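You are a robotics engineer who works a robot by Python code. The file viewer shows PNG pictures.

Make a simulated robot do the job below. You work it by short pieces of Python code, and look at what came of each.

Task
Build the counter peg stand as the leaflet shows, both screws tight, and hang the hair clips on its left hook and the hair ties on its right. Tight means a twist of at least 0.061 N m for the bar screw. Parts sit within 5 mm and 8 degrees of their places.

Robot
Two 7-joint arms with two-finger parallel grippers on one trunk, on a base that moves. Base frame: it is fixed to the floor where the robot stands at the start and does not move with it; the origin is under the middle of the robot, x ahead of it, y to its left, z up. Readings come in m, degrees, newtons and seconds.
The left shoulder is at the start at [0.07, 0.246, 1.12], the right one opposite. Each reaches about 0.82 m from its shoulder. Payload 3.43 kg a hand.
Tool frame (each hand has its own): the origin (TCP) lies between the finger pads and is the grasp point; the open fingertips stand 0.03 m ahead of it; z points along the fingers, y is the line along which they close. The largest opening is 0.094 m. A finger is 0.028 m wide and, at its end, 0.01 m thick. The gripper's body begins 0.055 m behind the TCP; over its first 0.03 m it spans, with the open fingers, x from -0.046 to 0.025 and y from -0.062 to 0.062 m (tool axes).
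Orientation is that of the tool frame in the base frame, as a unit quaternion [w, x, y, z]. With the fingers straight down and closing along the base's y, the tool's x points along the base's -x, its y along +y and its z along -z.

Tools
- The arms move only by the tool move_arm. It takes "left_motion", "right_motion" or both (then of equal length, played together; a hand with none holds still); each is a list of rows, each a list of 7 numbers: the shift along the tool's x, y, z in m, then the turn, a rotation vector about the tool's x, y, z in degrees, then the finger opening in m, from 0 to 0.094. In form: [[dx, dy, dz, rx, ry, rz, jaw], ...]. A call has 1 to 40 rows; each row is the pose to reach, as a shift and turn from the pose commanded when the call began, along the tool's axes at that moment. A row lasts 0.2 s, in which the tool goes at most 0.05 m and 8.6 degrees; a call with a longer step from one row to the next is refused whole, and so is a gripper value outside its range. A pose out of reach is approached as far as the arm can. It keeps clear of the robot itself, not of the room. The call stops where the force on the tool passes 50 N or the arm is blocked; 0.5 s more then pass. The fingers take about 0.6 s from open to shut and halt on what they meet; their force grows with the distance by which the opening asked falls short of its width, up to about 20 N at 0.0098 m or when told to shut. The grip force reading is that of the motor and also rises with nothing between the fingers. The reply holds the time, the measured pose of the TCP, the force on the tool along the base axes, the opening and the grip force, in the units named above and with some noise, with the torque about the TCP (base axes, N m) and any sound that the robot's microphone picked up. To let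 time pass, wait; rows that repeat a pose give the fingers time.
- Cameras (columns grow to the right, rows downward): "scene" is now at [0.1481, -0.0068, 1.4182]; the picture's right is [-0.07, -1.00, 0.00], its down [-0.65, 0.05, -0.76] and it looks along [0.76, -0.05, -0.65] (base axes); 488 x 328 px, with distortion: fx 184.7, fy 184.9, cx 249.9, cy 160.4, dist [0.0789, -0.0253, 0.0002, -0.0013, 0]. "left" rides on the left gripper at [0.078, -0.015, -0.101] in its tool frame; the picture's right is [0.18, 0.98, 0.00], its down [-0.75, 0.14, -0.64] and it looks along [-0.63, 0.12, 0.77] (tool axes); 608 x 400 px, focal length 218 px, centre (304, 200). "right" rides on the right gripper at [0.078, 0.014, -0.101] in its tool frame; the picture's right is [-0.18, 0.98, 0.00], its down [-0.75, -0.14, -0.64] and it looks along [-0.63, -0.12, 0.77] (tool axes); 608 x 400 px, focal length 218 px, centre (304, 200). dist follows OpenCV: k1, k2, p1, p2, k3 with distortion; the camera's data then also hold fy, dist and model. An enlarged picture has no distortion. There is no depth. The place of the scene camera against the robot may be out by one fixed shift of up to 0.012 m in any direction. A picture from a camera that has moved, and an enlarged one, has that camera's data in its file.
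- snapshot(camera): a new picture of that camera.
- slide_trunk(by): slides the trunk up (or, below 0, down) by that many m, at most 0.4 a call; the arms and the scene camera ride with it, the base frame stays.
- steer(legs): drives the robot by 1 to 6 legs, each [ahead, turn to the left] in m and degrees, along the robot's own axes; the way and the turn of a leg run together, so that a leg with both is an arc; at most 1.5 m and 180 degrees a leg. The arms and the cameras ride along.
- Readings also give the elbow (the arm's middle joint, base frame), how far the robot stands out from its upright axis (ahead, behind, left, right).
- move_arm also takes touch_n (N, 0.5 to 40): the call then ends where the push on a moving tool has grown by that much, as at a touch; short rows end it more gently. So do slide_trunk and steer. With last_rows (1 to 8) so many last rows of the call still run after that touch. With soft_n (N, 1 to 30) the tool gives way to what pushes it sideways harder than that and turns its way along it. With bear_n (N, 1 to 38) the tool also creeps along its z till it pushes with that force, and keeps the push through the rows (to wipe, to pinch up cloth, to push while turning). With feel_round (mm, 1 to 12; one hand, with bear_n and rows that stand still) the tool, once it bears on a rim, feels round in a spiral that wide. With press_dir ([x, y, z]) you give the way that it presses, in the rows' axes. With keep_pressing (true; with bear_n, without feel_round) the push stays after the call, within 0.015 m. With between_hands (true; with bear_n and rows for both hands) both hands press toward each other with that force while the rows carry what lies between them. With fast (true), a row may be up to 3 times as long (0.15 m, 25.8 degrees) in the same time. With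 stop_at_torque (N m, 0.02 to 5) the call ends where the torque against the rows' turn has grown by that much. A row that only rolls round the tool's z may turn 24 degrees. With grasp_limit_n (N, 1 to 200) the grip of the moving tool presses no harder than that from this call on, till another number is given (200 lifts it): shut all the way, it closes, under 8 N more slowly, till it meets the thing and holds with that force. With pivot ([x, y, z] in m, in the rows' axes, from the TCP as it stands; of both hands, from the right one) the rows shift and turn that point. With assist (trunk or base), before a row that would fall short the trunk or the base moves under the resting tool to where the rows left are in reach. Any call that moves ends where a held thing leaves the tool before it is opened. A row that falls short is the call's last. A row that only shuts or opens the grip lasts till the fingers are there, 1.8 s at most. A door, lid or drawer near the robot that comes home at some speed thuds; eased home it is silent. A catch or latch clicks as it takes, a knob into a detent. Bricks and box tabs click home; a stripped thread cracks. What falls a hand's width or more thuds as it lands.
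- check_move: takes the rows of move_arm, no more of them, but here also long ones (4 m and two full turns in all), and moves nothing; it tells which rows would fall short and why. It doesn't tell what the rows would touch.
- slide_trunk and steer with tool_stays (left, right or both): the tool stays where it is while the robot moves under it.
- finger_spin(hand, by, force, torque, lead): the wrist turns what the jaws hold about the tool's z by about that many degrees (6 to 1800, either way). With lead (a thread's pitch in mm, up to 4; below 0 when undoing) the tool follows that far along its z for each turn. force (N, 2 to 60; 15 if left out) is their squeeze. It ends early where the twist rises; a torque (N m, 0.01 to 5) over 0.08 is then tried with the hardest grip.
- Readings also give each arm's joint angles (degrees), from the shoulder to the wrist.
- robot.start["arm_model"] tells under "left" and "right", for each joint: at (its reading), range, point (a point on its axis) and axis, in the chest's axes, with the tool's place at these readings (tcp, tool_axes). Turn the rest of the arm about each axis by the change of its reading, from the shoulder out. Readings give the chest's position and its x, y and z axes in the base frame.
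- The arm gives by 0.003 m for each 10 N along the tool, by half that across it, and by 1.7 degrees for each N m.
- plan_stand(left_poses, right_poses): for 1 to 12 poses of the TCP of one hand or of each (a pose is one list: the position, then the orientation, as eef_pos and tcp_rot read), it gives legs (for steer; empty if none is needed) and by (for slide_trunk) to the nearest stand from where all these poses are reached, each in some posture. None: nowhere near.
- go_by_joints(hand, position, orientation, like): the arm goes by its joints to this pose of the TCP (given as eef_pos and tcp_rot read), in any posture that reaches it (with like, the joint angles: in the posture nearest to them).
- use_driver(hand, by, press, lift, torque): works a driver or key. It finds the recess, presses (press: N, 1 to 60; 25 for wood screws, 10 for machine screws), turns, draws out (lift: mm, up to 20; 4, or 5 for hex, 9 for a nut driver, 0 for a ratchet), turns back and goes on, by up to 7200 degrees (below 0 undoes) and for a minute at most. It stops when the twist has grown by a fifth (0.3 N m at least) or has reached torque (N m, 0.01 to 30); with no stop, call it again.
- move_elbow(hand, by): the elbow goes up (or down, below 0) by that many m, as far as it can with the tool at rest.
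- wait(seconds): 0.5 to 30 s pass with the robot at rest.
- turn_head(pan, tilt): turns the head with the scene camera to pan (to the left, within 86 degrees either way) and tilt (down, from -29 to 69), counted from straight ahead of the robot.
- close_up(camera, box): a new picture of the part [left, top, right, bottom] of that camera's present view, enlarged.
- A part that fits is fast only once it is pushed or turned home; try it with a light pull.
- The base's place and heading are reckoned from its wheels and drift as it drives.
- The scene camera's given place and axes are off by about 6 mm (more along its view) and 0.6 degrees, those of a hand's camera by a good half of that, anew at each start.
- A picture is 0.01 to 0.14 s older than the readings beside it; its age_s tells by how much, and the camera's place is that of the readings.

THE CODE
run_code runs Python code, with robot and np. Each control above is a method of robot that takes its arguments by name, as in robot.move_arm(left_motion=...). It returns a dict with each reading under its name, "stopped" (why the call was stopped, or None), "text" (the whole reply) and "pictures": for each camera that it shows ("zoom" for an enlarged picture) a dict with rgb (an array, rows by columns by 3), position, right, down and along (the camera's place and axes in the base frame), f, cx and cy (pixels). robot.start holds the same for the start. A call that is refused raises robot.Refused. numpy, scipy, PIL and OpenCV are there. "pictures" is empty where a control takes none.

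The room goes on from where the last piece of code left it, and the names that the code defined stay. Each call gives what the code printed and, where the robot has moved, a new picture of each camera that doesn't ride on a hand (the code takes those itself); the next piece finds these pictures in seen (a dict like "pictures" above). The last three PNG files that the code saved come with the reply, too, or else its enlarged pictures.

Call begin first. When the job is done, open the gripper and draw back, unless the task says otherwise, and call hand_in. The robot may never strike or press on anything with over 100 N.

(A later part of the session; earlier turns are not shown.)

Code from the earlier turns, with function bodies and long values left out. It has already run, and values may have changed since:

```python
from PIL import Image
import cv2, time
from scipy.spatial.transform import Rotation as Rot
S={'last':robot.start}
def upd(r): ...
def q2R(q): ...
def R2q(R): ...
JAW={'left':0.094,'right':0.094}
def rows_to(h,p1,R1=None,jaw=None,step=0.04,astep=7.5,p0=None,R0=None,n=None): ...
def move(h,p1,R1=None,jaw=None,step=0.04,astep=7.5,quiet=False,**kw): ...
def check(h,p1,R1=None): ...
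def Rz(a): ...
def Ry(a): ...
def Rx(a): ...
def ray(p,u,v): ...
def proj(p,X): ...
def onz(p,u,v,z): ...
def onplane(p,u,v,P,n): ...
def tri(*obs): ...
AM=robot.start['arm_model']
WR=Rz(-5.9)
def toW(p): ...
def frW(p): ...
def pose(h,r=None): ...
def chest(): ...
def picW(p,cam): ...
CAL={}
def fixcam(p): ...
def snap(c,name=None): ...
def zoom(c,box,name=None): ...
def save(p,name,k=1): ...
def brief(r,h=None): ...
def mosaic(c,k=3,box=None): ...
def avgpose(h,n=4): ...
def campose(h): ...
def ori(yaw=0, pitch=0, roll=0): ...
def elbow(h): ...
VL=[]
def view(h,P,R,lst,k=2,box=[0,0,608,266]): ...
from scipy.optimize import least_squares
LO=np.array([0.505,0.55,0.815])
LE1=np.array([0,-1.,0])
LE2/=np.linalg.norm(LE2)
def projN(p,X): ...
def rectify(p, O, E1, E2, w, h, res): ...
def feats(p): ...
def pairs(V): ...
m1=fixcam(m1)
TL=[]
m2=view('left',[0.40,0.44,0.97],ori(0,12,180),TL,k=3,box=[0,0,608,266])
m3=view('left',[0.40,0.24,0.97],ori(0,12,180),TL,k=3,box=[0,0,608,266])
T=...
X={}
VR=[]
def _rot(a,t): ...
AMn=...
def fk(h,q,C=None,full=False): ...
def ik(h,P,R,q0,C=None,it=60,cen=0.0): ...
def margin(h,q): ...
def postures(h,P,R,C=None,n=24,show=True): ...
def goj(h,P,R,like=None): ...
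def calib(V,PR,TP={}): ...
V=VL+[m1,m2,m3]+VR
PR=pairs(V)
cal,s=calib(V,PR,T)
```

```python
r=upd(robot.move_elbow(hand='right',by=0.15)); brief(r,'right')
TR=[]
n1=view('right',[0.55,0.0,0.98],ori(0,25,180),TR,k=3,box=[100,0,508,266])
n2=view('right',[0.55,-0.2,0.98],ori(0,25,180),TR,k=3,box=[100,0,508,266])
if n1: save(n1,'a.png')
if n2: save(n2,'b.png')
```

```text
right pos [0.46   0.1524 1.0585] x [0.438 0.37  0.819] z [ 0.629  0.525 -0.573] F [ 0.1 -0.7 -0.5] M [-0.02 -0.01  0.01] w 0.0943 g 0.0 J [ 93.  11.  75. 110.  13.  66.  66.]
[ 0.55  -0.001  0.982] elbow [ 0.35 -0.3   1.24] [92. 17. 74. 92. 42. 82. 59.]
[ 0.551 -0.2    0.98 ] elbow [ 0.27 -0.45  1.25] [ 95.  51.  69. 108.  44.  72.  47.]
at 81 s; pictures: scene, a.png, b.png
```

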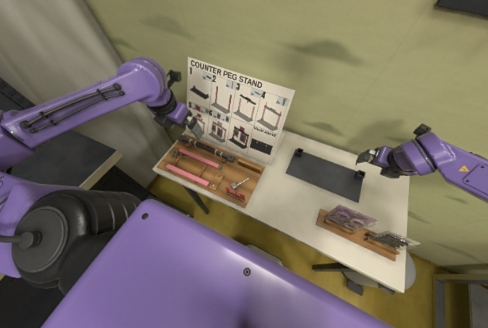

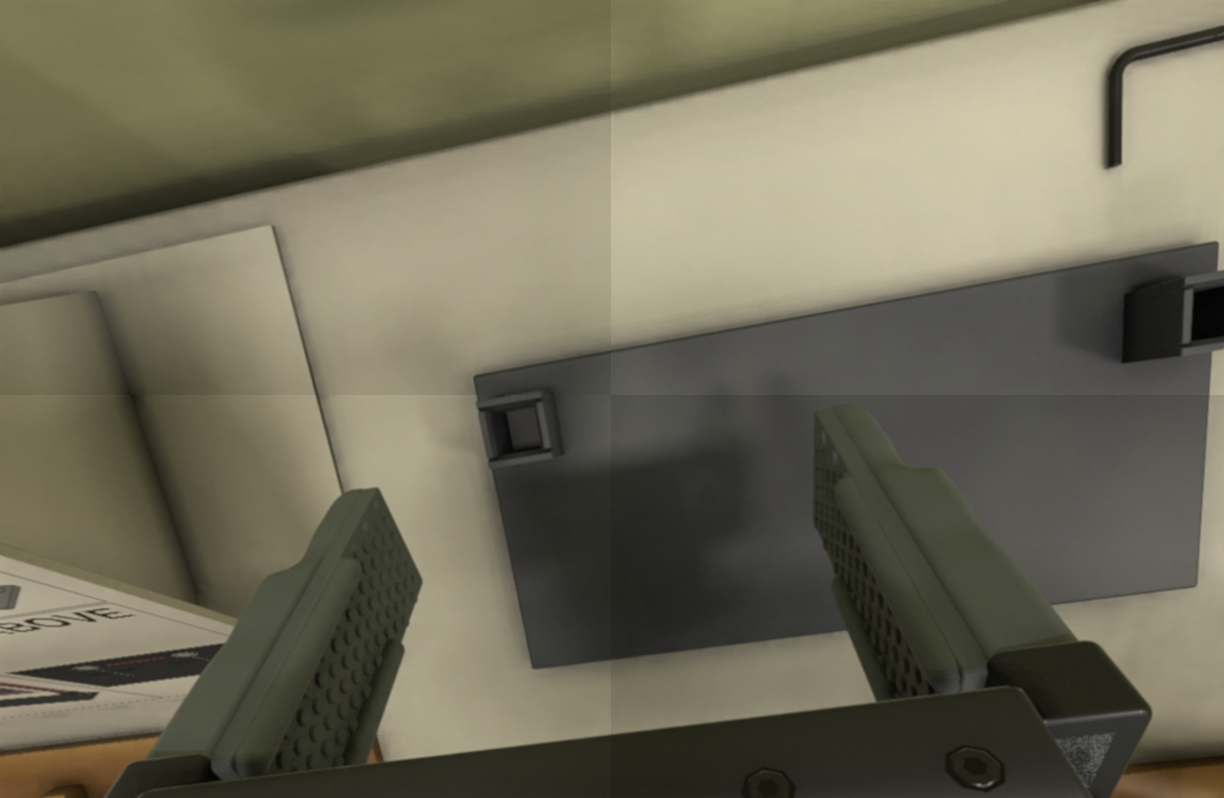

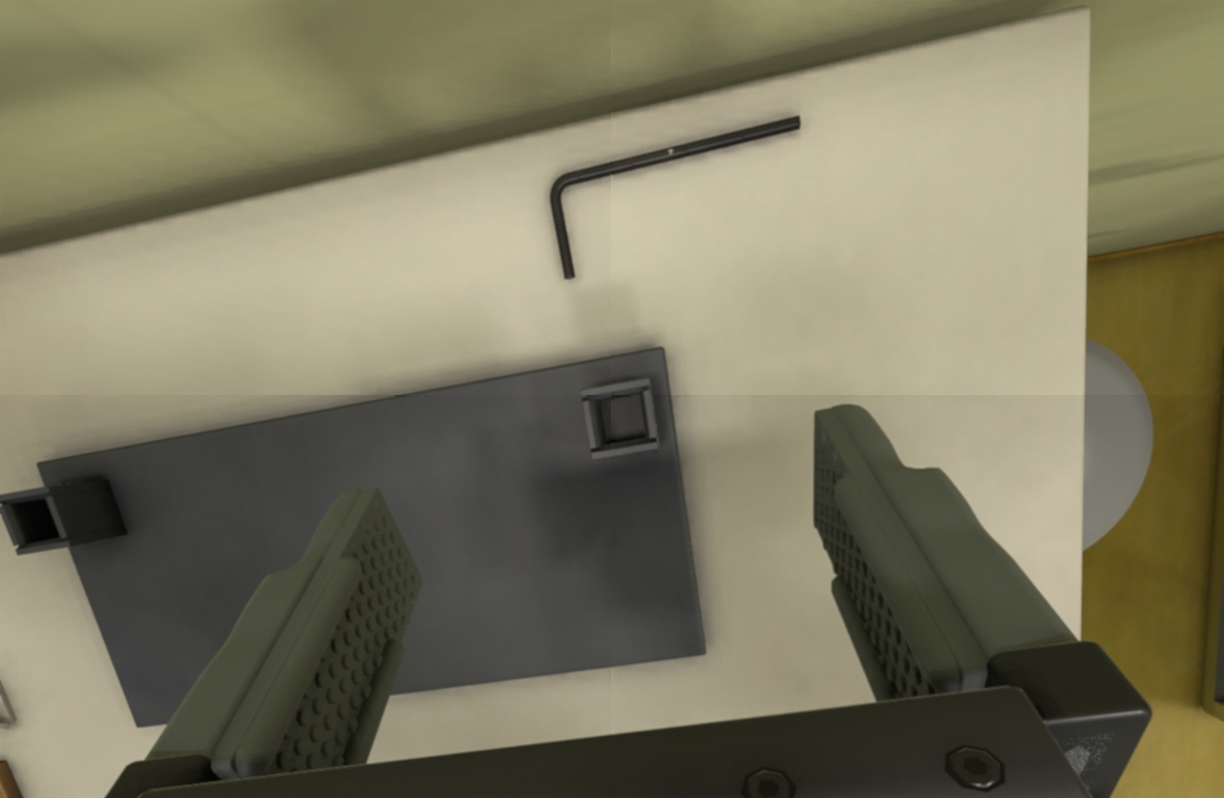

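```python
T2={'plBL':[(n1,474,377),(n2,38,463)],'plFL':[(n1,533,668),(n2,137,726),(m3,1402,292)],'plBR':[(n1,1217,242),(n2,664,347)],'plFR':[(n1,1197,586),(n2,705,655)],
'sL_FR':[(n1,553,458),(n2,69,545)],'sL_FL':[(n1,491,468),(n2,18,555)],'sL_BR':[(n1,541,391),(n2,49,487)],
'sR_FL':[(n1,1181,356),(n2,592,458)],'sR_BL':[(n1,1185,277),(n2,582,389)],'keyS':[(n1,1113,166),(n2,570,277)]}
for k,o in T2.items():
    X[k],res=tri(*o); print(k,X[k],res)
def top(p,c,z,half=0.03,res=0.0001,gain=1.0,grid=0.005):
    # view from above of the plane z: up = +x, left = +y
    O=np.array([c[0]+half,c[1]+half,z]); im,ok=rectify(p,O,[0,-1,0],[-1,0,0],2*half,2*half,res)
    im=np.clip(im.astype(float)*gain,0,255).astype(np.uint8); n=im.shape[0]
    if grid:
        for k in range(-int(half/grid),int(half/grid)+1):
            q=int(round(n/2+k*grid/res)); L=14 if k==0 else 6
            for a,b in [((q,0),(q,L)),((q,n-L),(q,n)),((0,q),(L,q)),((n-L,q),(n,q))]: cv2.line(im,a,b,(0,255,0),1)
        cv2.drawMarker(im,(n//2,n//2),(255,0,0),cv2.MARKER_CROSS,12,1)
    return im
zR=zoom('right',[256,108,357,174])
zs=np.mean([X[k][2] for k in T2 if k[0]=='s'])
Image.fromarray(np.hstack([top(n1,[0.583,0.037],zs,0.025,gain=2),top(zR,[0.581,-0.203],zs,0.025,gain=2)])).save('a.png')
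```

```text
plBL [0.609  0.0568 0.8261] [0.7 0.7]
plFL [0.4801 0.0583 0.8252] [1.  1.  0.3]
plBR [ 0.6076 -0.2226  0.8268] [0.6 0.6]
plFR [ 0.479  -0.2213  0.8282] [0.5 0.5]
sL_FR [0.5726 0.0248 0.8584] [0.8 0.8]
sL_FL [0.5724 0.0488 0.8581] [0.5 0.5]
sL_BR [0.5964 0.0248 0.8573] [0.4 0.4]
sR_FL [ 0.5712 -0.1906  0.8579] [0.8 0.8]
sR_BL [ 0.5957 -0.1912  0.8571] [0.7 0.7]
keyS [ 0.6402 -0.1902  0.8215] [0.7 0.7]
at 81 s; pictures: a.png
```

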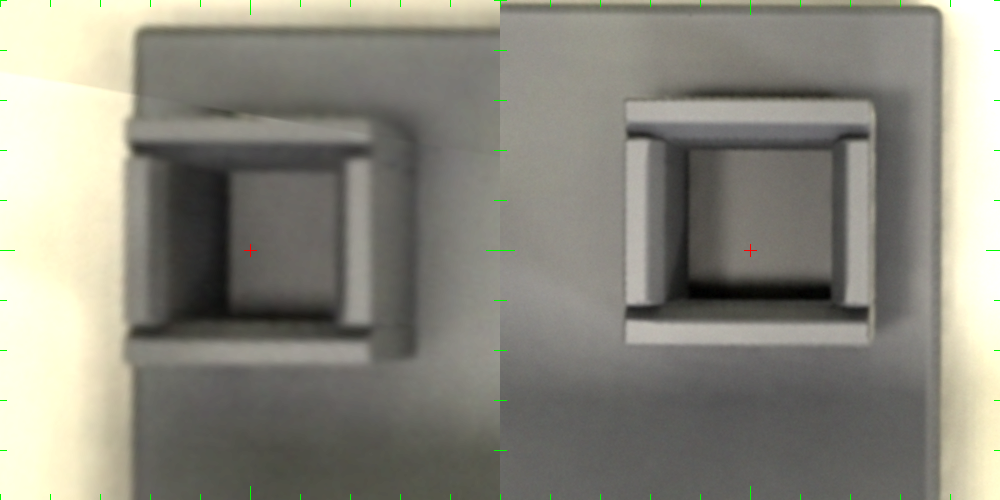

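```python
SL=np.array([0.5839,0.0372,0.858]); SR=np.array([0.5838,-0.2028,0.858])
print(chest(),S['last']['trunk travel left (down, up)'])
for zc in [1.24,1.15]:
    C=(np.array([0,0,zc]),np.eye(3)); print('== chest',zc)
    for nm,P,R in [('far pick t30',[0.383,0.385,0.864],ori(90,30,0)),('far pick t0',[0.383,0.40,0.86],ori(90,0,0)),('near pick',[0.299,0.405,0.865],ori(-90,0,0)),
      ('R sock +X t30',[0.565,-0.203,0.935],ori(0,60,180)),('R sock -Y t30',[0.584,-0.185,0.935],ori(-90,60,180)),('L sock +X',[0.565,0.037,0.93],ori(0,90,180))]:
        print(nm); postures('left',P,R,C,n=14)
```

```text
(array([-0.0002,  0.0001,  1.2435]), array([[ 1.    ,  0.    ,  0.0002],
       [-0.    ,  1.    ,  0.0003],
       [-0.0001, -0.0003,  1.    ]])) [-0.826, 0.014]
== chest 1.24
far pick t30
   [ 90.  66.  52. 117.  24.  99. -58.] m 27 elbow [0.21 0.5  1.22]
   [118.  37.  12. 117.  55.  66. -32.] m 27 elbow [0.29 0.42 1.33]
far pick t0
   [ 82.  84.  66. 113.  56.  71. -77.] m 31 elbow [0.12 0.53 1.22]
   [127.  72.  14. 113.  69.  56. -70.] m 31 elbow [0.16 0.52 1.27]
   [125.  20. -16. 113.  14. -12.  58.] m 31 elbow [0.31 0.35 1.37]
   [123.  11. -20. 113.  53. -17.  27.] m 31 elbow [0.32 0.31 1.37]
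   [112.  80.  33. 113. -83. -66. 142.] m 30 elbow [0.14 0.53 1.24]
near pick
   [ 80. 100.  64. 127. -93. -71. -38.] m 17 elbow [0.05 0.54 1.23]
   [132.  27. -23. 127. -45.   0. -80.] m 17 elbow [0.28 0.39 1.39]
   [ 88. 101.  56. 127.  47.  72. 102.] m 17 elbow [0.04 0.54 1.22]
   [132.  27. -23. 127. 115.  -0. 121.] m 17 elbow [0.28 0.39 1.39]
   [130.  22. -24. 127. -88.   6. -36.] m 17 elbow [0.29 0.37 1.39]
   [144.  50. -21. 127.  76.  26. 132.] m 17 elbow [0.2  0.48 1.37]
R sock +X t30
R sock -Y t30
   [ 64.  -9. 102.  32. 110.  55. -96.] m 14 elbow [0.33 0.17 1.12]
   [ 74. -10.  69.  32.  -1. -49. 102.] m 13 elbow [0.34 0.17 1.15]
   [ 80. -13.  51.  32.  25. -49.  94.] m 10 elbow [0.34 0.16 1.17]
L sock +X
   [ 50.  23.  83.  90. -71.  92.  82.] m 46 elbow [0.28 0.33 1.06]
   [ 22.  18. 117.  90. 134. -69. -66.] m 30 elbow [0.19 0.31 0.98]
   [  93.   -9.   26.   90. -134. -112.   10.] m 14 elbow [0.35 0.19 1.23]
== chest 1.15
far pick t30
   [109.  73.  48. 126.  25. 112. -70.] m 18 elbow [0.18 0.52 1.16]
   [134.  55.  17. 126.  47.  89. -53.] m 18 elbow [0.21 0.48 1.25]
   [140.  29.   3. 126.  71.  60. -38.] m 18 elbow [0.26 0.38 1.32]
   [134. -19. -16. 126. -23. -15. 121.] m 4 elbow [0.29 0.16 1.32]
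far pick t0
   [109.  92.  54. 121.  54.  90. -86.] m 23 elbow [0.09 0.54 1.14]
   [145.  21. -19. 121. -10. -24.  84.] m 23 elbow [0.24 0.36 1.35]
   [141.  11. -23. 121.  23. -24.  55.] m 23 elbow [0.27 0.31 1.35]
   [154.  46. -12. 121. 104.  42. -77.] m 16 elbow [0.18 0.46 1.31]
near pick
   [ 87. 109.  73. 135. -77. -90. -36.] m 9 elbow [0.   0.53 1.14]
   [ 137.   -5.  -35.  135. -116.   33.  -13.] m 9 elbow [0.29 0.24 1.35]
   [ 91. 110.  69. 135.  48.  92.  90.] m 9 elbow [-0.    0.53  1.14]
   [160.  32. -30. 135. 119.  22.  98.] m 9 elbow [0.17 0.41 1.37]
   [ 155.   22.  -30.  135.  -19.  -14. -100.] m 9 elbow [0.21 0.37 1.38]
R sock +X t30
   [ 75. -20.  84.  60. -11.  94.  64.] m 3 elbow [0.32 0.12 1.08]
   [  87.  -22.   71.   60. -120.  -89.  -53.] m 1 elbow [0.33 0.11 1.13]
R sock -Y t30
   [ 72.  -1. 100.  50. 107.  54. -78.] m 22 elbow [0.35 0.21 1.07]
   [ 96.  -7.  50.  50.  27. -44.  98.] m 16 elbow [0.35 0.19 1.16]
L sock +X
   [ 57.  28.  87. 104. -64.  97.  71.] m 40 elbow [0.3  0.36 1.  ]
   [ 22.  19. 124. 104. 145. -70. -83.] m 19 elbow [0.19 0.32 0.9 ]
   [ 108.   -4.   32.  104. -131. -111.    6.] m 19 elbow [0.35 0.21 1.22]
at 81 s; pictures: none, as the robot has not moved
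```

```python
def jnow(h): return np.array(S['last'][h+'_joint angles'])
def jpath(h,q0,q1,n=8):
    for t in np.linspace(0,1,n):
        q=q0+(q1-q0)*t; P,R,pts,_=fk(h,q,None,True)
        print('   tcp',np.round(P,2),'cam',np.round(P+R@[0.09,0,-0.1],2),'wrist',np.round(pts[5],2),'elbow',np.round(pts[3],2))
def sim(h,way,q=None,C=None,show=True):
    q=jnow(h) if q is None else np.array(q,float); C=C or chest()
    for P1,R1 in way:
        P0,R0=fk(h,q,C); rv=Rot.from_matrix(R0.T@R1).as_rotvec(); n=int(max(2,np.linalg.norm(np.array(P1)-P0)/0.03,np.linalg.norm(rv)/0.12)); worst=0; mm=999
        for t in np.linspace(0,1,n+1)[1:]:
            q,e=ik(h,P0+(np.array(P1)-P0)*t,R0@Rot.from_rotvec(rv*t).as_matrix(),q,C,it=12,cen=6); worst=max(worst,e); mm=min(mm,margin(h,q))
        if show: print(np.round(P1,3),np.round(q),'err %.4f m %.0f'%(worst,mm),'elbow',np.round(fk(h,q,C,True)[2][3],2))
    return q
qa=sim('left',[([0.40,0.25,1.10],ori(0,0,180))])
out=postures('left',[0.40,0.28,1.08],ori(90,30,0))
qb=[q for q in out if q[5]>0][0]
jpath('left',qa,qb)
sim('left',[([0.383,0.385,0.864],ori(90,30,0)),([0.383,0.30,1.05],ori(90,30,0)),([0.45,0.1,1.05],ori(-45,40,180+30)),([0.584,-0.185,1.0],ori(-90,60,180))],qb)
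```

```text
[0.4  0.25 1.1 ] [ 113.   70.   74.  127.  -45. -110.  -89.] err 0.0000 m 11 elbow [0.19 0.51 1.28]
   [ 113.   57.   66.  127.  -44. -136. -154.] m 17 elbow [0.24 0.47 1.3 ]
   [141.  42.  36. 127.  66. 105. -58.] m 17 elbow [0.23 0.43 1.4 ]
   [161.  -8.   8. 127. -22. -53. 143.] m 9 elbow [0.19 0.2  1.51]
   tcp [0.4  0.25 1.1 ] cam [0.49 0.25 1.2 ] wrist [0.4  0.25 1.29] elbow [0.19 0.51 1.28]
   tcp [0.37 0.13 1.12] cam [0.46 0.21 1.18] wrist [0.4  0.23 1.28] elbow [0.2 0.5 1.3]
   tcp [0.38 0.05 1.18] cam [0.44 0.17 1.16] wrist [0.4  0.22 1.28] elbow [0.21 0.49 1.31]
   tcp [0.44 0.02 1.22] cam [0.42 0.14 1.16] wrist [0.4  0.2  1.27] elbow [0.22 0.48 1.33]
   tcp [0.51 0.05 1.21] cam [0.41 0.12 1.16] wrist [0.4  0.19 1.26] elbow [0.23 0.47 1.35]
   tcp [0.55 0.12 1.15] cam [0.41 0.11 1.15] wrist [0.4  0.19 1.26] elbow [0.23 0.46 1.37]
   tcp [0.5  0.21 1.09] cam [0.41 0.13 1.14] wrist [0.4  0.18 1.25] elbow [0.23 0.44 1.38]
   tcp [0.4  0.28 1.08] cam [0.4  0.15 1.12] wrist [0.4  0.18 1.24] elbow [0.23 0.43 1.4 ]
[0.383 0.385 0.864] [111.  51.  24. 116.  42.  80. -42.] err 0.0000 m 17 elbow [0.26 0.46 1.29]
[0.383 0.3   1.05 ] [139.  47.  33. 131.  60. 103. -55.] err 0.0000 m 13 elbow [0.23 0.45 1.38]
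[0.45 0.1  1.05] [105.  61.  65. 133.  49.  49.  -3.] err 0.0000 m 10 elbow [0.23 0.49 1.28]
[ 0.584 -0.185  1.   ] [ 70.  -2.  98.  46. 111.  53. -83.] err 0.0000 m 16 elbow [0.34 0.21 1.15]
at 81 s; pictures: none, as the robot has not moved
```

```python
EST={}
def est(h):
    if h not in EST or np.linalg.norm(EST[h][0]-pose(h)[0])>0.004: EST[h]=pose(h)
    return EST[h]
def move(h,p1,R1=None,jaw=None,step=0.04,astep=7.5,quiet=False,hold=0,**kw):
    if jaw is not None: JAW[h]=jaw
    p0,R0=est(h); p1=np.array(p1,float)
    if R1 is None: R1=R0
    rows=rows_to(h,p1,R1,jaw,step,astep,p0,R0)
    if len(rows)+hold>40: rows=rows_to(h,p1,R1,jaw,p0=p0,R0=R0,n=40-hold)
    rows+= [rows[-1]]*hold
    r=upd(robot.move_arm(**{h+'_motion':rows},**kw))
    P,R=pose(h); d=np.linalg.norm(p1-p0)+0.2*np.linalg.norm(Rot.from_matrix(R0.T@R1).as_rotvec())
    if r['stopped'] or np.linalg.norm(P-p1)>0.004 or any(k in kw for k in['bear_n','soft_n']): EST[h]=(P,R)
    elif d>1e-5:
        g=0.7 if d>0.08 else 0.3
        EST[h]=(p1+g*(P-p1),R1@Rot.from_rotvec(g*Rot.from_matrix(R1.T@R).as_rotvec()).as_matrix())
    if not quiet or r['stopped']: brief(r,h)
    return r
def rel(h,d,**kw): return move(h,est(h)[0]+np.array(d),est(h)[1],**kw)
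def grip(h,w,n=1,**kw):
    JAW[h]=w; r=upd(robot.move_arm(**{h+'_motion':[[0,0,0,0,0,0,float(w)]]*n},**kw)); brief(r,h); return r
def safe(h,P,R,**kw):
    t=check(h,P,R)
    if 'every row' not in t: raise Exception(t)
    r=move(h,P,R,**kw); print('   elbow',np.round(elbow(h),2)); 
    if r['stopped']: raise Exception('stopped')
    return r
safe('left',[0.38,0.25,1.13],ori(0,0,180))
goj('left',[0.39,0.28,1.11],ori(90,30,0),[141,42,36,127,66,105,-58])
safe('left',[0.383,0.385,0.96],ori(90,30,0),jaw=0.034)
g1=mosaic('left',3,[100,0,508,266]); save(g1,'a.png')
```

```text
left pos [0.3807 0.2471 1.1335] x [ 1.    -0.003 -0.   ] z [-0.     0.002 -1.   ] F [ 0.2 -0.3 -0.3] M [-0.    0.01 -0.03] w 0.0938 g 0.2 J [ 117.   72.   77.  130.  -37. -116.  -84.]
   elbow [0.18 0.51 1.29]
left pos [0.3889 0.2799 1.1094] x [-0.    -0.866 -0.499] z [-0.003  0.499 -0.866] F [-0.3  0.4  1.1] M [ 0.01  0.   -0.02] w 0.0938 g 0.0 J [147.  42.  36. 128.  69. 107. -61.]
left pos [0.3839 0.3828 0.9578] x [-0.003 -0.867 -0.498] z [ 0.003  0.498 -0.867] F [ 0.9  0.2 -0.5] M [-0.    0.03  0.03] w 0.0341 g 0.0 J [134.  55.  17. 126.  48.  88. -52.]
   elbow [0.22 0.48 1.34]
at 89 s; pictures: scene, a.png
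```

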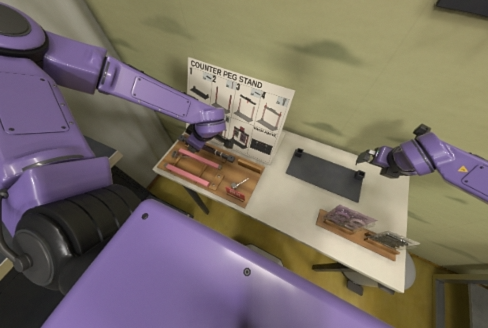

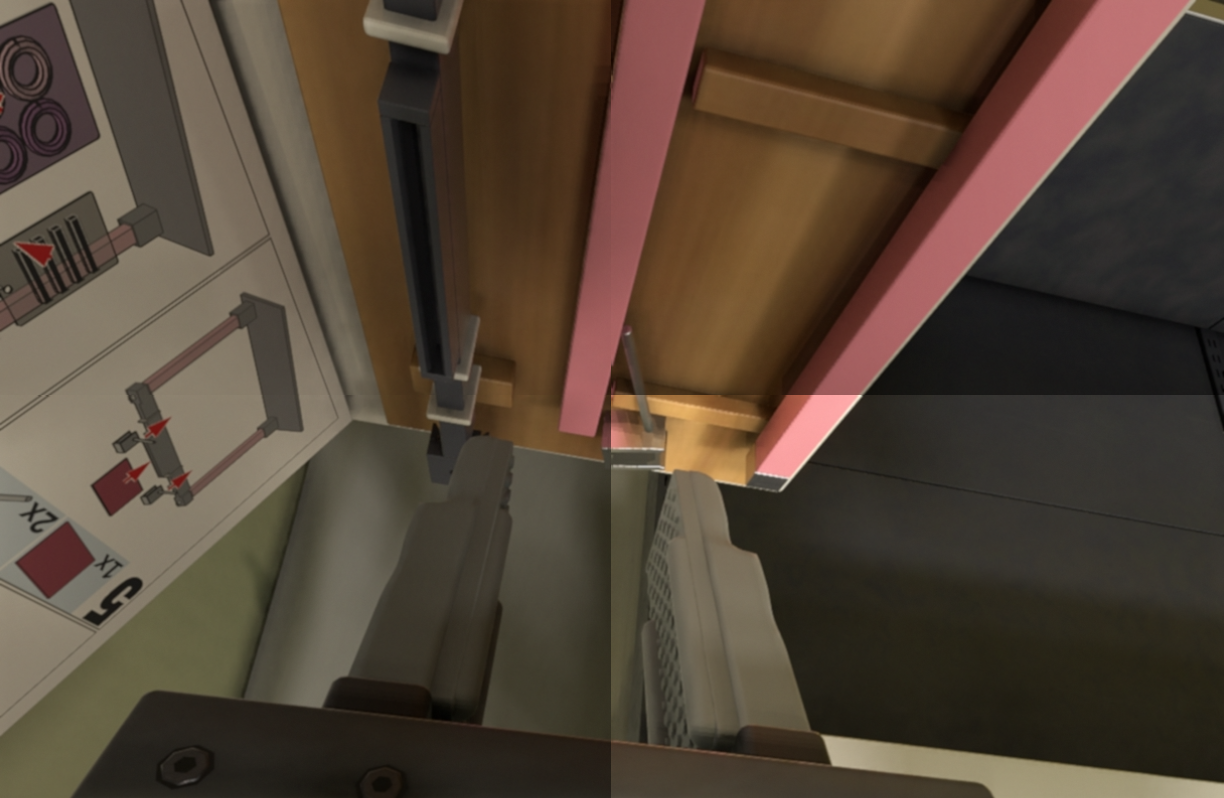

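```python
for u,v in [(627,0),(703,0),(559,432),(598,436)]: print(onz(g1,u,v,0.8445))
for u,v in [(1049,0),(1193,0),(752,474),(791,477)]: print('near',onz(g1,u,v,0.8525))
MOUNT={}
def toolcam(p,h=None):
    # this picture's camera in the tool frame
    h=h or p['cam']; q=dict(p); t,Rc=MOUNT[h]; c=CAL[h]
    q['position']=t+Rc@c[:3]; Rc=Rc@Rot.from_rotvec(c[3:6]).as_matrix(); q['right'],q['down'],q['along']=Rc.T
    return q
for h,vs in [('left',VL+TL),('right',VR+TR)]:
    ts=[v['tcp'][1].T@(v['raw']['position']-v['tcp'][0]) for v in vs]
    Rs=[v['tcp'][1].T@np.array([v['raw'][k] for k in['right','down','along']]).T for v in vs]
    MOUNT[h]=(np.mean(ts,0),Rot.from_matrix(Rs).mean().as_matrix()); print(h,MOUNT[h],np.std(ts,0))
tc=toolcam(g1)
print(onplane(tc,678,472,[0,0.017,0],np.array([0,1.,0])),onplane(tc,513,442,[0,-0.017,0],np.array([0,1.,0])))
print(onplane(tc,678,472,[0,0,0.03],np.array([0,0,1.])),onplane(tc,513,442,[0,0,0.03],np.array([0,0,1.])))
tc=toolcam(m3)
print(onplane(tc,671,418,[0,0,0.03],np.array([0,0,1.])),onplane(tc,1102,492,[0,0,0.03],np.array([0,0,1.])),onplane(tc,1062,582,[0,0,0.03],np.array([0,0,1.])),onplane(tc,677,520,[0,0,0.03],np.array([0,0,1.])))
```

```text
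[0.3915 0.3445 0.8445]
[0.3765 0.3413 0.8445]
[0.3917 0.4987 0.8445]
[0.3752 0.4968 0.8445]
near [0.3152 0.3241 0.8525]
near [0.2907 0.3189 0.8525]
near [0.3083 0.4935 0.8525]
near [0.2919 0.4908 0.8525]
left (array([ 0.0775, -0.0144, -0.1003]), array([[ 0.184 , -0.7534, -0.6313],
       [ 0.9829,  0.1416,  0.1175],
       [ 0.0008, -0.6422,  0.7666]])) [0.0011 0.0008 0.0007]
right (array([ 0.0777,  0.0143, -0.1007]), array([[-0.1834, -0.7536, -0.6313],
       [ 0.983 , -0.1412, -0.1171],
       [-0.0008, -0.642 ,  0.7667]])) [0.0005 0.001  0.0015]
[0.0177 0.017  0.0211] [ 0.0226 -0.017   0.0127]
[0.013 0.019 0.03 ] [ 0.0136 -0.018   0.03  ]
[ 0.0136 -0.0479  0.03  ] [0.0132 0.0483 0.03  ] [-0.0138  0.0481  0.03  ] [-0.0123 -0.0477  0.03  ]
at 89 s; pictures: none, as the robot has not moved
```

```python
Rp=ori(90,30,0)
safe('left',[0.3837,0.389,0.885],Rp,jaw=0.030)
g2=zoom('left',[200,60,404,194],'a.png')
r=move('left',[0.3837,0.389,0.859],Rp,step=0.003,touch_n=3)
print(r['text'])
```

```text
left pos [0.3862 0.3891 0.8825] x [-0.    -0.865 -0.502] z [-0.003  0.502 -0.865] F [0.5 0.2 0.1] M [ 0.   -0.01  0.01] w 0.0306 g 0.0 J [116.  51.  21. 118.  44.  81. -44.]
   elbow [0.25 0.46 1.3 ]
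left pos [0.384  0.3905 0.8614] x [-0.    -0.865 -0.502] z [-0.003  0.502 -0.865] F [ 0.3 -0.4 -0.1] M [-0.02 -0.01  0.01] w 0.0306 g 0.1 J [112.  50.  22. 115.  43.  78. -41.]
time: 91.9
left_eef_pos: [0.6038, 0.201, 0.8614]
left_tcp_rot: [0.192, -0.647, 0.717, 0.175]
left_contact_force: [0.3, -0.4, -0.1]
left_moment: [-0.02, -0.01, 0.01]
left_width: 0.0306
left_gripper_force: 0.1
left_joint angles: [111.5, 49.9, 22.3, 115.4, 42.7, 78.4, -41.0]
left_elbow: [0.4887, 0.2829, 1.2883]
right_eef_pos: [0.7099, -0.4042, 0.9802]
right_tcp_rot: [0.012, 0.975, -0.051, 0.214]
right_contact_force: [-0.3, 0.6, -0.8]
right_moment: [0.02, 0.02, 0.01]
right_width: 0.0943
right_gripper_force: 0.0
right_joint angles: [93.7, 51.3, 70.5, 108.3, 43.1, 72.6, 46.2]
right_elbow: [0.4055, -0.6259, 1.2452]
left joints allow a turn about the tool's z of: [150.0, -240.0]
trunk travel left (down, up): [-0.826, 0.014]
robot x, y, heading: [0.1816, -0.1473, -6.0]
stands out: [0.6, 0.272, 0.541, 0.528]
chest position: [0.1819, -0.1466, 1.2456]
chest axes: [[0.9947, -0.1028, -0.0002], [0.1028, 0.9947, -0.0001], [0.0002, 0.0001, 1.0]]
head pan, tilt: [25.0, 59.9]
at 92 s; pictures: scene, a.png
```

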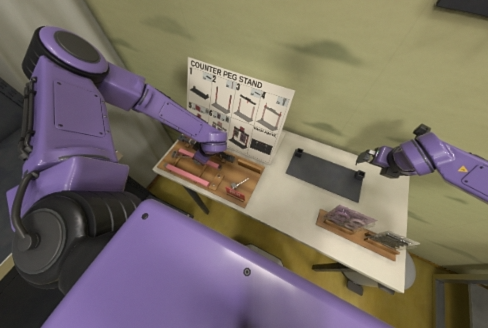

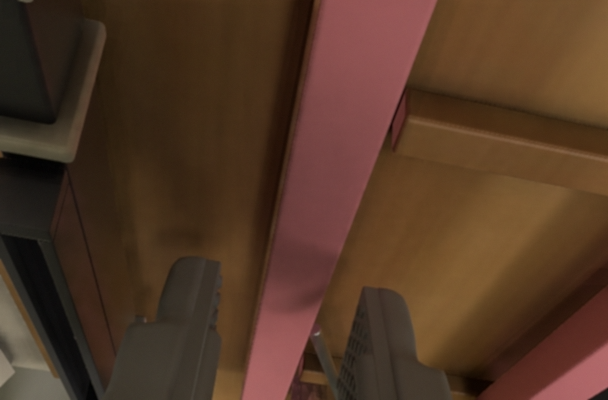

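```python
def tcpcam(h,p=None):
    p=p or snap(h); raw=p['raw']; t,Rm=MOUNT[h]
    R=Rot.from_matrix(np.array([raw[k] for k in['right','down','along']]).T@Rm.T).as_matrix()
    return raw['position']-R@t,R
def sync(h):
    P1,R1=pose(h); P2,R2=tcpcam(h); EST[h]=((P1+P2)/2,Rot.from_matrix([R1,R2]).mean().as_matrix()); print('sync',P1,P2); return EST[h]
MOUNT['left']=(np.array([0.0778,-0.0146,-0.1005]),MOUNT['left'][1]); MOUNT['right']=(np.array([0.0778,0.0144,-0.1005]),MOUNT['right'][1])
sync('left')
r=rel('left',[0,0,-0.006],step=0.001,touch_n=2.5)
sync('left')
```

```text
sync [0.384  0.3905 0.8614] [0.3847 0.3911 0.8628]
left pos [0.3842 0.3904 0.8612] x [-0.001 -0.864 -0.503] z [-0.001  0.503 -0.864] F [1.4 0.4 0.1] M [-0.01  0.03  0.  ] w 0.0306 g 0.0 J [112.  50.  22. 115.  43.  78. -41.]
STOPPED: stopped in row 3 (left hand): the force on the tool changed by as much as was asked; the commanded pose now lies on the row's line, as far along as the tool got
  > stopped in row 3 (left hand): the force on the tool changed by as much as was asked; the commanded pose now lies on the row's line, as far along as the tool got
sync [0.3842 0.3904 0.8612] [0.3849 0.3909 0.8625]
at 93 s; pictures: scene
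```

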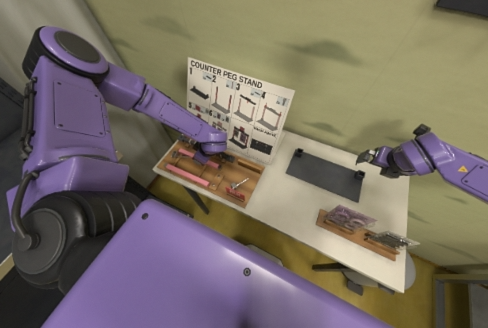

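```python
rel('left',[-0.0006,0,0.0015],quiet=True)
grip('left',0.0,grasp_limit_n=200)
Pg,Rg=sync('left')
g3=mosaic('left',3,[200,0,404,266])
r=rel('left',[0,0,0.03],step=0.01)
r=rel('left',[0,-0.02,0.07],step=0.03)
g4=mosaic('left',3,[200,0,404,266])
Image.fromarray(np.hstack([g3['rgb'],g4['rgb']])).save('a.png')
```

```text
left pos [0.3834 0.3909 0.8628] x [-0.001 -0.864 -0.503] z [-0.001  0.503 -0.864] F [-0.3 -0.1  0. ] M [ 0.16 -0.02  0.04] w 0.0158 g 20.0 J [112.  50.  22. 116.  43.  78. -41.]
sync [0.3834 0.3909 0.8628] [0.3829 0.3901 0.8632]
left pos [0.3824 0.3914 0.8906] x [ 0.    -0.866 -0.501] z [-0.001  0.501 -0.866] F [ 0.6  0.5 -1.3] M [-0.03  0.04  0.01] w 0.0158 g 19.9 J [119.  52.  20. 119.  44.  81. -44.]
left pos [0.3812 0.3709 0.9619] x [-0.    -0.865 -0.502] z [-0.003  0.502 -0.865] F [-1.8 -1.1 -2.1] M [ 0.   -0.01 -0.01] w 0.0158 g 19.9 J [133.  52.  18. 127.  50.  89. -50.]
at 97 s; pictures: scene, a.png
```

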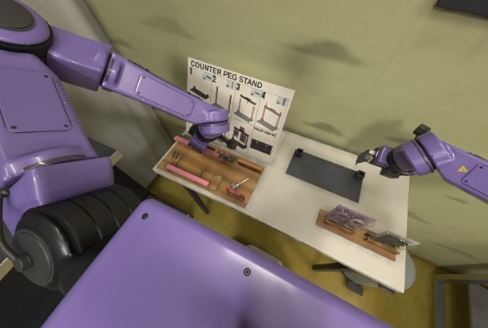

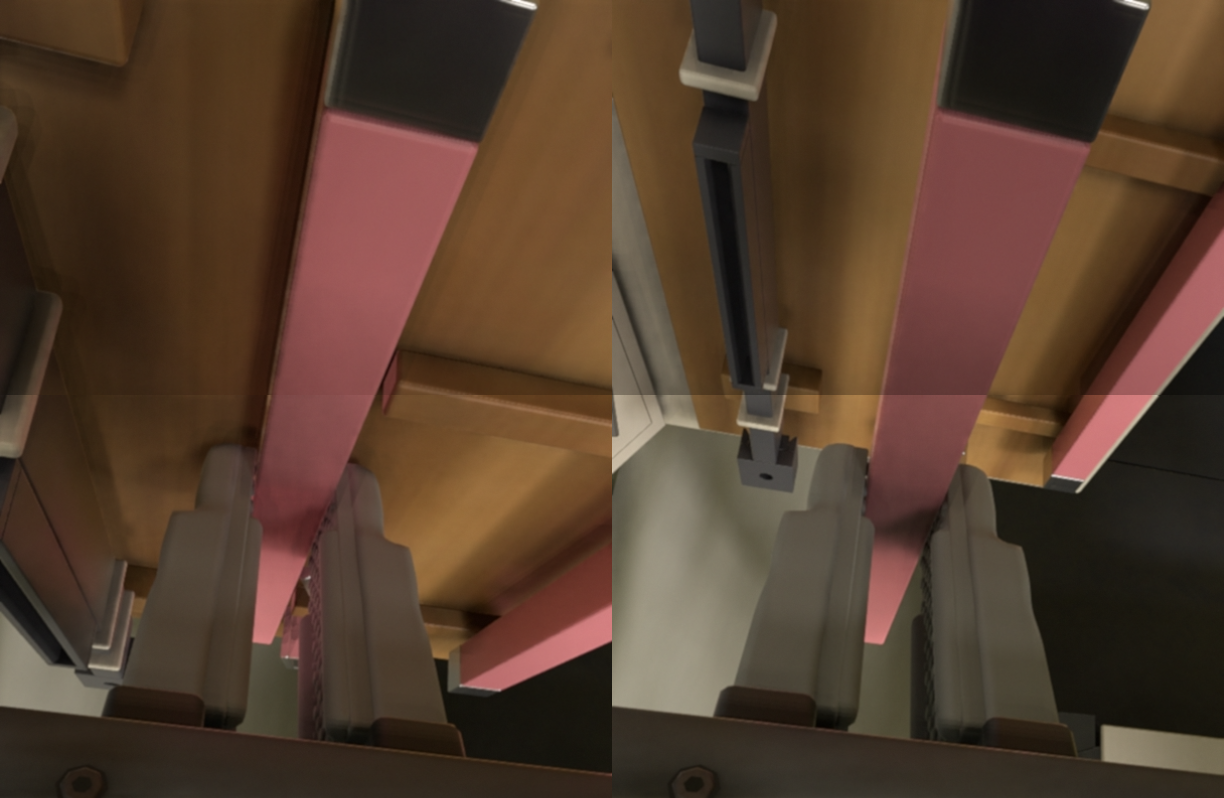

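```python
pb_t=Rg.T@np.array([0,0.4997-Pg[1],0.837-Pg[2]]); pb_t[1]=0
u_t=Rg.T@np.array([0,-1.,0]); u_t[1]=0; u_t/=np.linalg.norm(u_t); tilt=np.degrees(np.arctan2(-u_t[2],u_t[0])); print(pb_t,u_t,tilt)
Rins=ori(-90.2,90-tilt,180); print(Rins@u_t, SR+[0,0,0.02]-Rins@pb_t)
safe('right',[0.56,-0.33,1.02],ori(30,35,180))
safe('right',[0.555,-0.31,0.95],ori(75,65,180))
safe('left',[0.39,0.26,1.07],Rp)
print(check('left',[0.44,0.12,1.07],ori(-45,40,210)))
```

```text
[-0.0813  0.      0.0774] [ 0.8642  0.     -0.5031] 30.204381165428963
[0. 0. 1.] [ 0.5839 -0.1768  0.9872]
right pos [ 0.5614 -0.3307  1.022 ] x [0.701 0.415 0.58 ] z [ 0.502  0.289 -0.815] F [ 1.1  0.1 -0.1] M [-0.    0.01 -0.03] w 0.0943 g 0.0 J [ 97.  76.  71. 106.  76.  50. -14.]
   elbow [ 0.17 -0.52  1.25]
right pos [ 0.5558 -0.3129  0.9494] x [0.116 0.403 0.908] z [ 0.238  0.876 -0.42 ] F [-0.6  0.   0. ] M [-0.01 -0.    0.02] w 0.0943 g 0.0 J [  67.   64.   85.   71.  145.   69. -127.]
   elbow [ 0.21 -0.49  1.19]
left pos [0.3891 0.2599 1.0723] x [-0.002 -0.865 -0.502] z [ 0.001  0.502 -0.865] F [ 0.3 -0.4 -1.8] M [-0.02 -0.    0.  ] w 0.0158 g 19.9 J [139.  39.  38. 128.  68. 103. -53.]
   elbow [0.25 0.41 1.41]
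every row is in reach
at 102 s; pictures: scene
```

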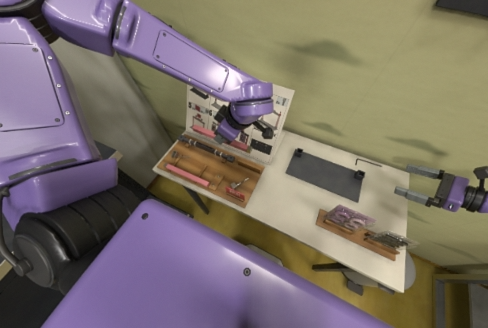

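```python
def trace(h,way,pts,n=4):
    P0,R0=est(h)
    for P1,R1 in way:
        rv=Rot.from_matrix(R0.T@R1).as_rotvec()
        for t in np.linspace(0,1,n+1)[1:]:
            P=P0+(np.array(P1)-P0)*t; R=R0@Rot.from_rotvec(rv*t).as_matrix()
            print('  ',*[np.round(P+R@np.array(p),3) for p in pts])
        P0,R0=np.array(P1),R1
way=[([0.44,0.10,1.08],ori(-45,40,210)),([0.53,-0.08,1.03],Rins)]
trace('left',way,[pb_t,pb_t+0.2*u_t,[0.1,0,-0.1],[0,0,-0.19]])
for P,R in way: safe('left',P,R)
```

```text
[0.404 0.318 1.02 ] [0.407 0.126 1.073] [0.4   0.098 1.145] [0.383 0.171 1.256]
   [0.421 0.261 0.998] [0.421 0.089 1.101] [0.406 0.081 1.176] [0.374 0.18  1.261]
   [0.442 0.198 0.983] [0.432 0.059 1.127] [0.407 0.07  1.199] [0.363 0.186 1.251]
   [0.466 0.132 0.975] [0.44  0.035 1.149] [0.406 0.063 1.212] [0.354 0.186 1.226]
   [0.484 0.072 0.959] [ 0.46  -0.001  1.143] [0.434 0.037 1.205] [0.396 0.166 1.206]
   [0.501 0.012 0.944] [ 0.482 -0.037  1.137] [0.464 0.011 1.195] [0.439 0.143 1.183]
   [ 0.516 -0.048  0.931] [ 0.505 -0.072  1.13 ] [ 0.496 -0.016  1.182] [0.485 0.116 1.156]
   [ 0.53  -0.106  0.921] [ 0.53  -0.106  1.121] [ 0.53  -0.044  1.167] [0.531 0.084 1.126]
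left pos [0.4438 0.1007 1.0818] x [ 0.117 -0.823  0.556] z [ 0.457 -0.453 -0.766] F [ 0.2 -0.6 -1.6] M [0.05 0.02 0.01] w 0.0158 g 19.9 J [116.  61.  60. 136.  55.  49.  -2.]
   elbow [0.22 0.49 1.31]
left pos [ 0.5281 -0.0794  1.0279] x [-0.005 -0.499  0.866] z [ 0.003 -0.866 -0.499] F [-0.9  0.1  0.1] M [0.03 0.   0.01] w 0.0158 g 19.8 J [ 76.  27.  88.  85. 117.  42. -71.]
   elbow [0.33 0.35 1.18]
at 106 s; pictures: scene
```

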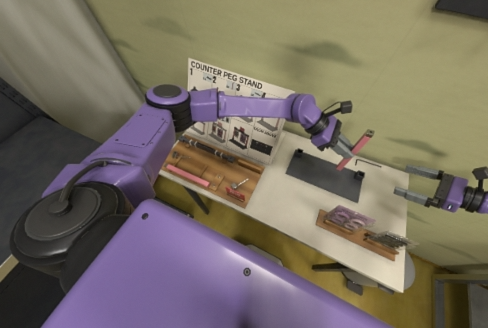

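```python
r=upd(robot.slide_trunk(by=-0.05,tool_stays='both')); brief(r); print(chest()[0]); EST.clear()
Pt=SR+[0,0,0.03]-Rins@pb_t
safe('left',Pt,Rins)
sync('left')
safe('left',SR+[0,0,0.006]-Rins@pb_t,Rins,step=0.01)
def look(c,Xw,k=6,name=None,dx=0,dy=0):
    p=snap(c); uv=proj(p,Xw)+[dx,dy]; H,Wd=p['rgb'].shape[:2]; w,hh=Wd/k,H/k
    x=min(max(0,uv[0]-w/2),Wd-w); y=min(max(0,uv[1]-hh/2),H-hh)
    return zoom(c,[x,y,x+w,y+hh],name)
def draw(p,pts,lines=(),k=1,gain=1.0):
    im=np.clip(p['rgb'].astype(float)*gain,0,255).astype(np.uint8)
    if k!=1: im=cv2.resize(im,None,fx=k,fy=k,interpolation=cv2.INTER_CUBIC)
    im=np.ascontiguousarray(im)
    for Xw in pts:
        u=proj(p,Xw)*k-0.5; cv2.circle(im,(int(u[0]*16),int(u[1]*16)),40,(0,255,0),1,cv2.LINE_AA,4)
    for a,b in lines:
        u=proj(p,a)*k-.5; v=proj(p,b)*k-.5; cv2.line(im,(int(u[0]*16),int(u[1]*16)),(int(v[0]*16),int(v[1]*16)),(0,255,255),1,cv2.LINE_AA,4)
    return im
def sq(c,hw): return [np.array(c)+[a*hw,b*hw,0] for a,b in [(1,1),(1,-1),(-1,-1),(-1,1)]]
def postcheck(Sk,h0):
    a=look('right',Sk+[0,0,0.005]); b=look('left',Sk+[0,0,0.005]); c=look('scene',Sk+[0,0,0.005])
    pts=sq(Sk,0.012)+sq(Sk+[0,0,h0],0.008)
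    Image.fromarray(draw(a,pts,k=2,gain=1.5)).save('a.png'); Image.fromarray(draw(b,pts,k=2,gain=1.5)).save('b.png'); Image.fromarray(draw(c,[],k=2,gain=1.3)).save('c.png')
    return a,b,c
a,b,c=postcheck(SR,0.006)
```

```text
left pos [ 0.5272 -0.0799  1.0281] x [-0.002 -0.497  0.868] z [-0.    -0.868 -0.497] F [ 0.2 -0.1 -1.8] M [ 0.04 -0.01  0.  ] w 0.0158 g 20.1 J [ 82.  28.  89.  88. 117.  44. -66.]
right pos [ 0.5555 -0.3125  0.9494] x [0.119 0.406 0.906] z [ 0.239  0.874 -0.423] F [-1.2  0.1 -0.9] M [-0.01  0.01 -0.02] w 0.0943 g 0.1 J [  72.   68.   87.   77.  141.   69. -120.]
[-0.      0.0002  1.1961]
left pos [ 0.5843 -0.1768  0.9995] x [-0.004 -0.503  0.864] z [-0.002 -0.864 -0.503] F [ 0.1 -0.2 -1. ] M [-0.    0.01  0.01] w 0.0158 g 20.1 J [ 78.   2.  92.  53. 118.  51. -78.]
   elbow [0.36 0.23 1.14]
sync [ 0.5843 -0.1768  0.9995] [ 0.5847 -0.176   0.9992]
left pos [ 0.584  -0.1782  0.972 ] x [-0.005 -0.506  0.862] z [-0.006 -0.862 -0.506] F [-0.3  0.7 -1.7] M [-0.02 -0.03  0.02] w 0.0158 g 19.4 J [ 75.   1.  92.  50. 118.  50. -81.]
   elbow [0.35 0.22 1.12]
at 110 s; pictures: scene, a.png, b.png, c.png
```

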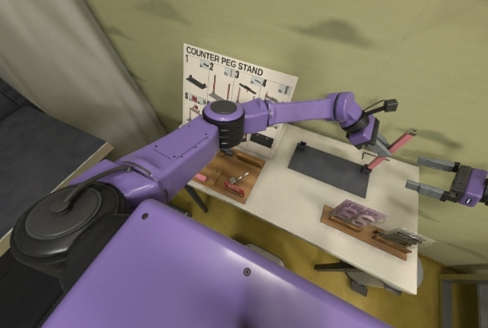

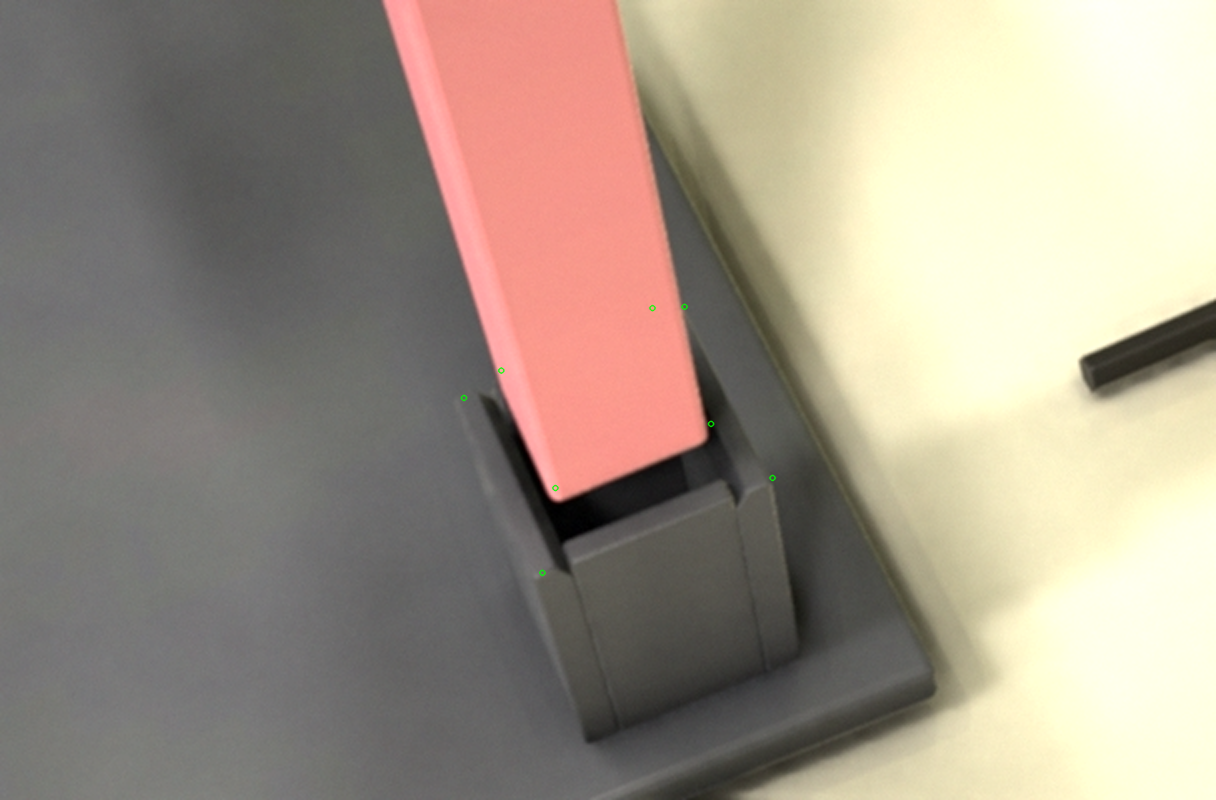

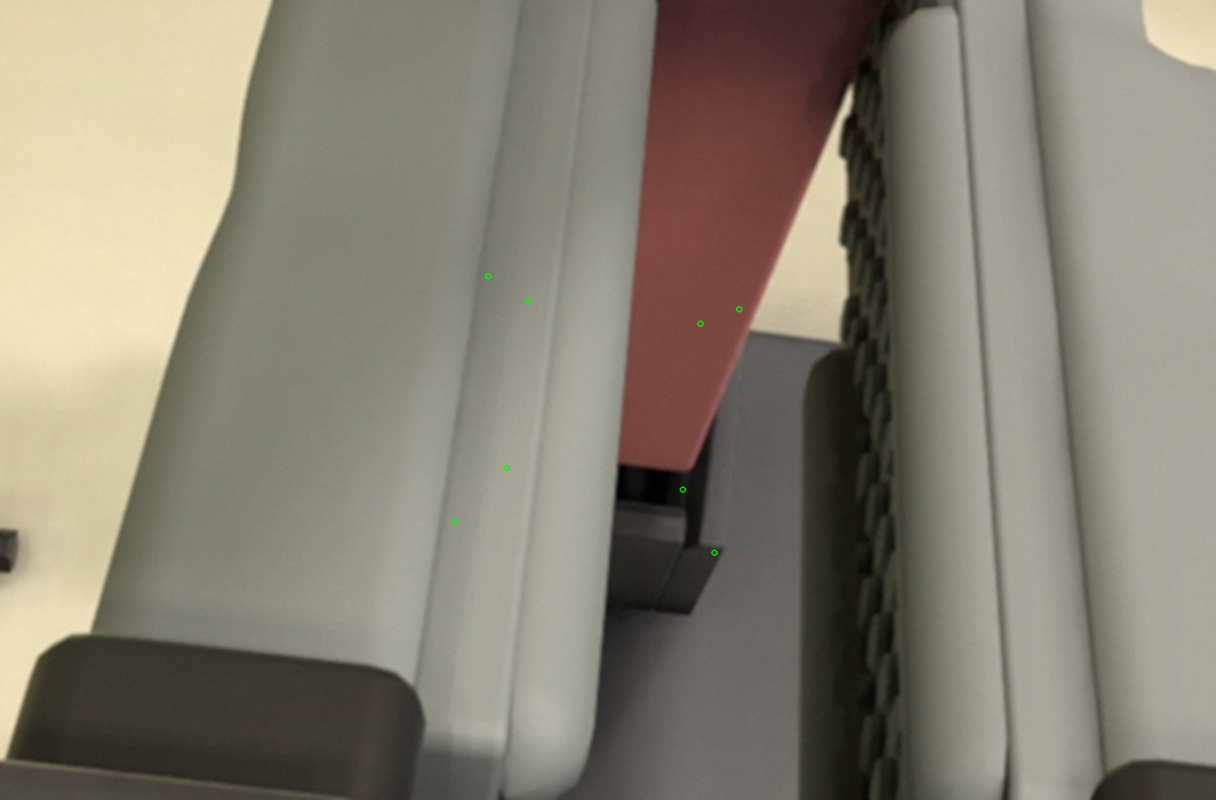

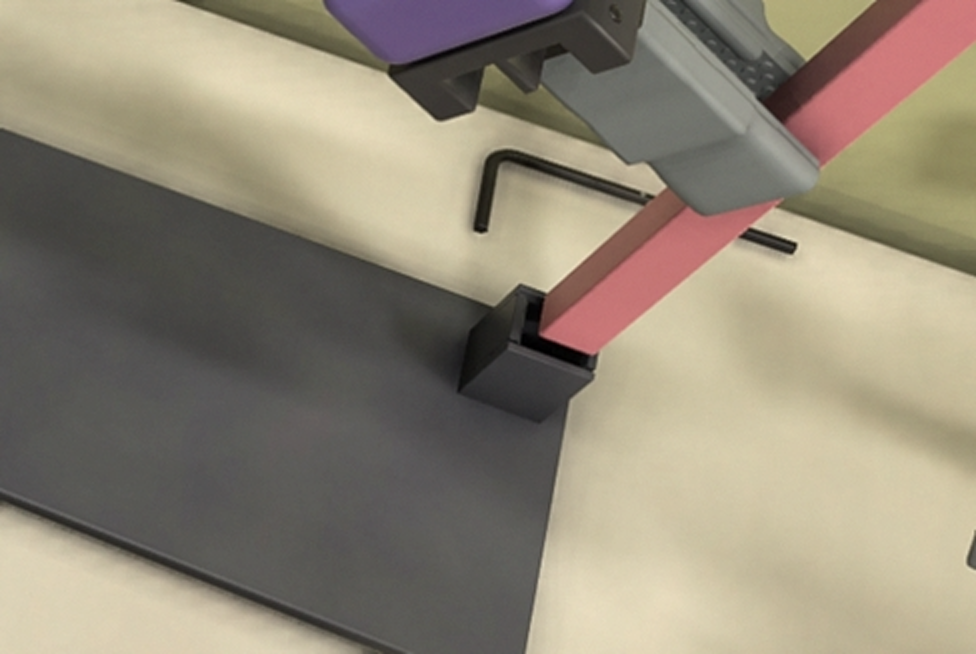

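```python
rel('left',[0,0.0011,0],quiet=True)
def F(h): return WR.T@np.array(S['last'][h+'_contact_force'])
r=rel('left',[0,0,-0.016],step=0.002,touch_n=5)
if not r['stopped']:
    r=rel('left',[0,0,-0.026],step=0.002,touch_n=6)
P,R=sync('left'); print('bottom',P+R@pb_t)
a=look('right',SR+[0,0,0.005],k=4,name='a.png')
```

```text
left pos [ 0.5836 -0.1764  0.9554] x [-0.003 -0.502  0.865] z [-0.003 -0.865 -0.502] F [-0.7 -2.2 -2.2] M [-0.15 -0.01  0.  ] w 0.0158 g 20.2 J [ 73.   0.  92.  49. 118.  50. -84.]
left pos [ 0.5842 -0.1749  0.9367] x [-0.001 -0.499  0.867] z [-0.005 -0.867 -0.499] F [-0.8  0.6  0.3] M [-0.05  0.13  0.  ] w 0.0158 g 19.9 J [ 71.  -1.  93.  45. 118.  51. -87.]
STOPPED: stopped in row 14 (left hand): the force on the tool changed by as much as was asked; the commanded pose now lies on the row's line, as far along as the tool got
  > stopped in row 14 (left hand): the force on the tool changed by as much as was asked; the commanded pose now lies on the row's line, as far along as the tool got
sync [ 0.5842 -0.1749  0.9367] [ 0.5842 -0.1742  0.9381]
bottom [ 0.5838 -0.2011  0.8283]
at 116 s; pictures: scene, a.png
```

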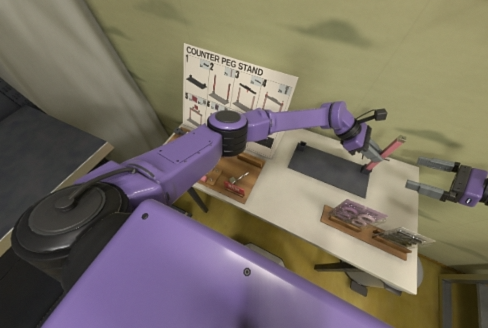

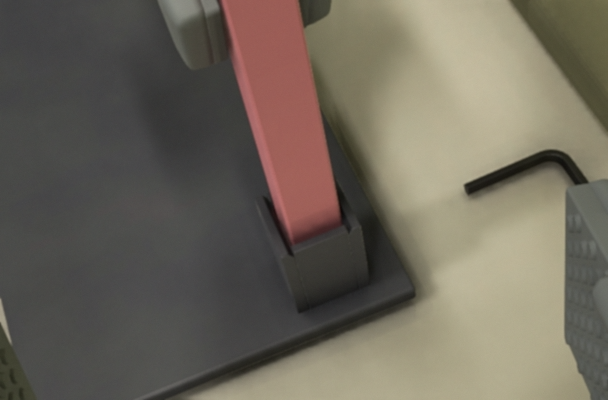

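```python
r=rel('left',[0,0,-0.009],step=0.001,touch_n=18)
P,R=sync('left'); print('bottom',P+R@pb_t)
r=upd(robot.wait(seconds=0.6)); brief(r,'left')
```

```text
left pos [ 0.5829 -0.1759  0.9369] x [-0.007 -0.49   0.871] z [-0.005 -0.871 -0.49 ] F [ 0.9  0.3 16.1] M [-0.31  0.02  0.01] w 0.0159 g 19.8 J [ 70.  -1.  94.  45. 118.  51. -88.]
sync [ 0.5829 -0.1759  0.9369] [ 0.5839 -0.1748  0.9359]
bottom [ 0.5837 -0.2029  0.8276]
left pos [ 0.5829 -0.1759  0.9368] x [-0.006 -0.491  0.871] z [-0.002 -0.871 -0.491] F [ 0.2 -0.4 15.8] M [-0.42 -0.04  0.02] w 0.0155 g 20.0 J [ 70.  -1.  94.  45. 119.  51. -88.]
at 119 s; pictures: scene
```

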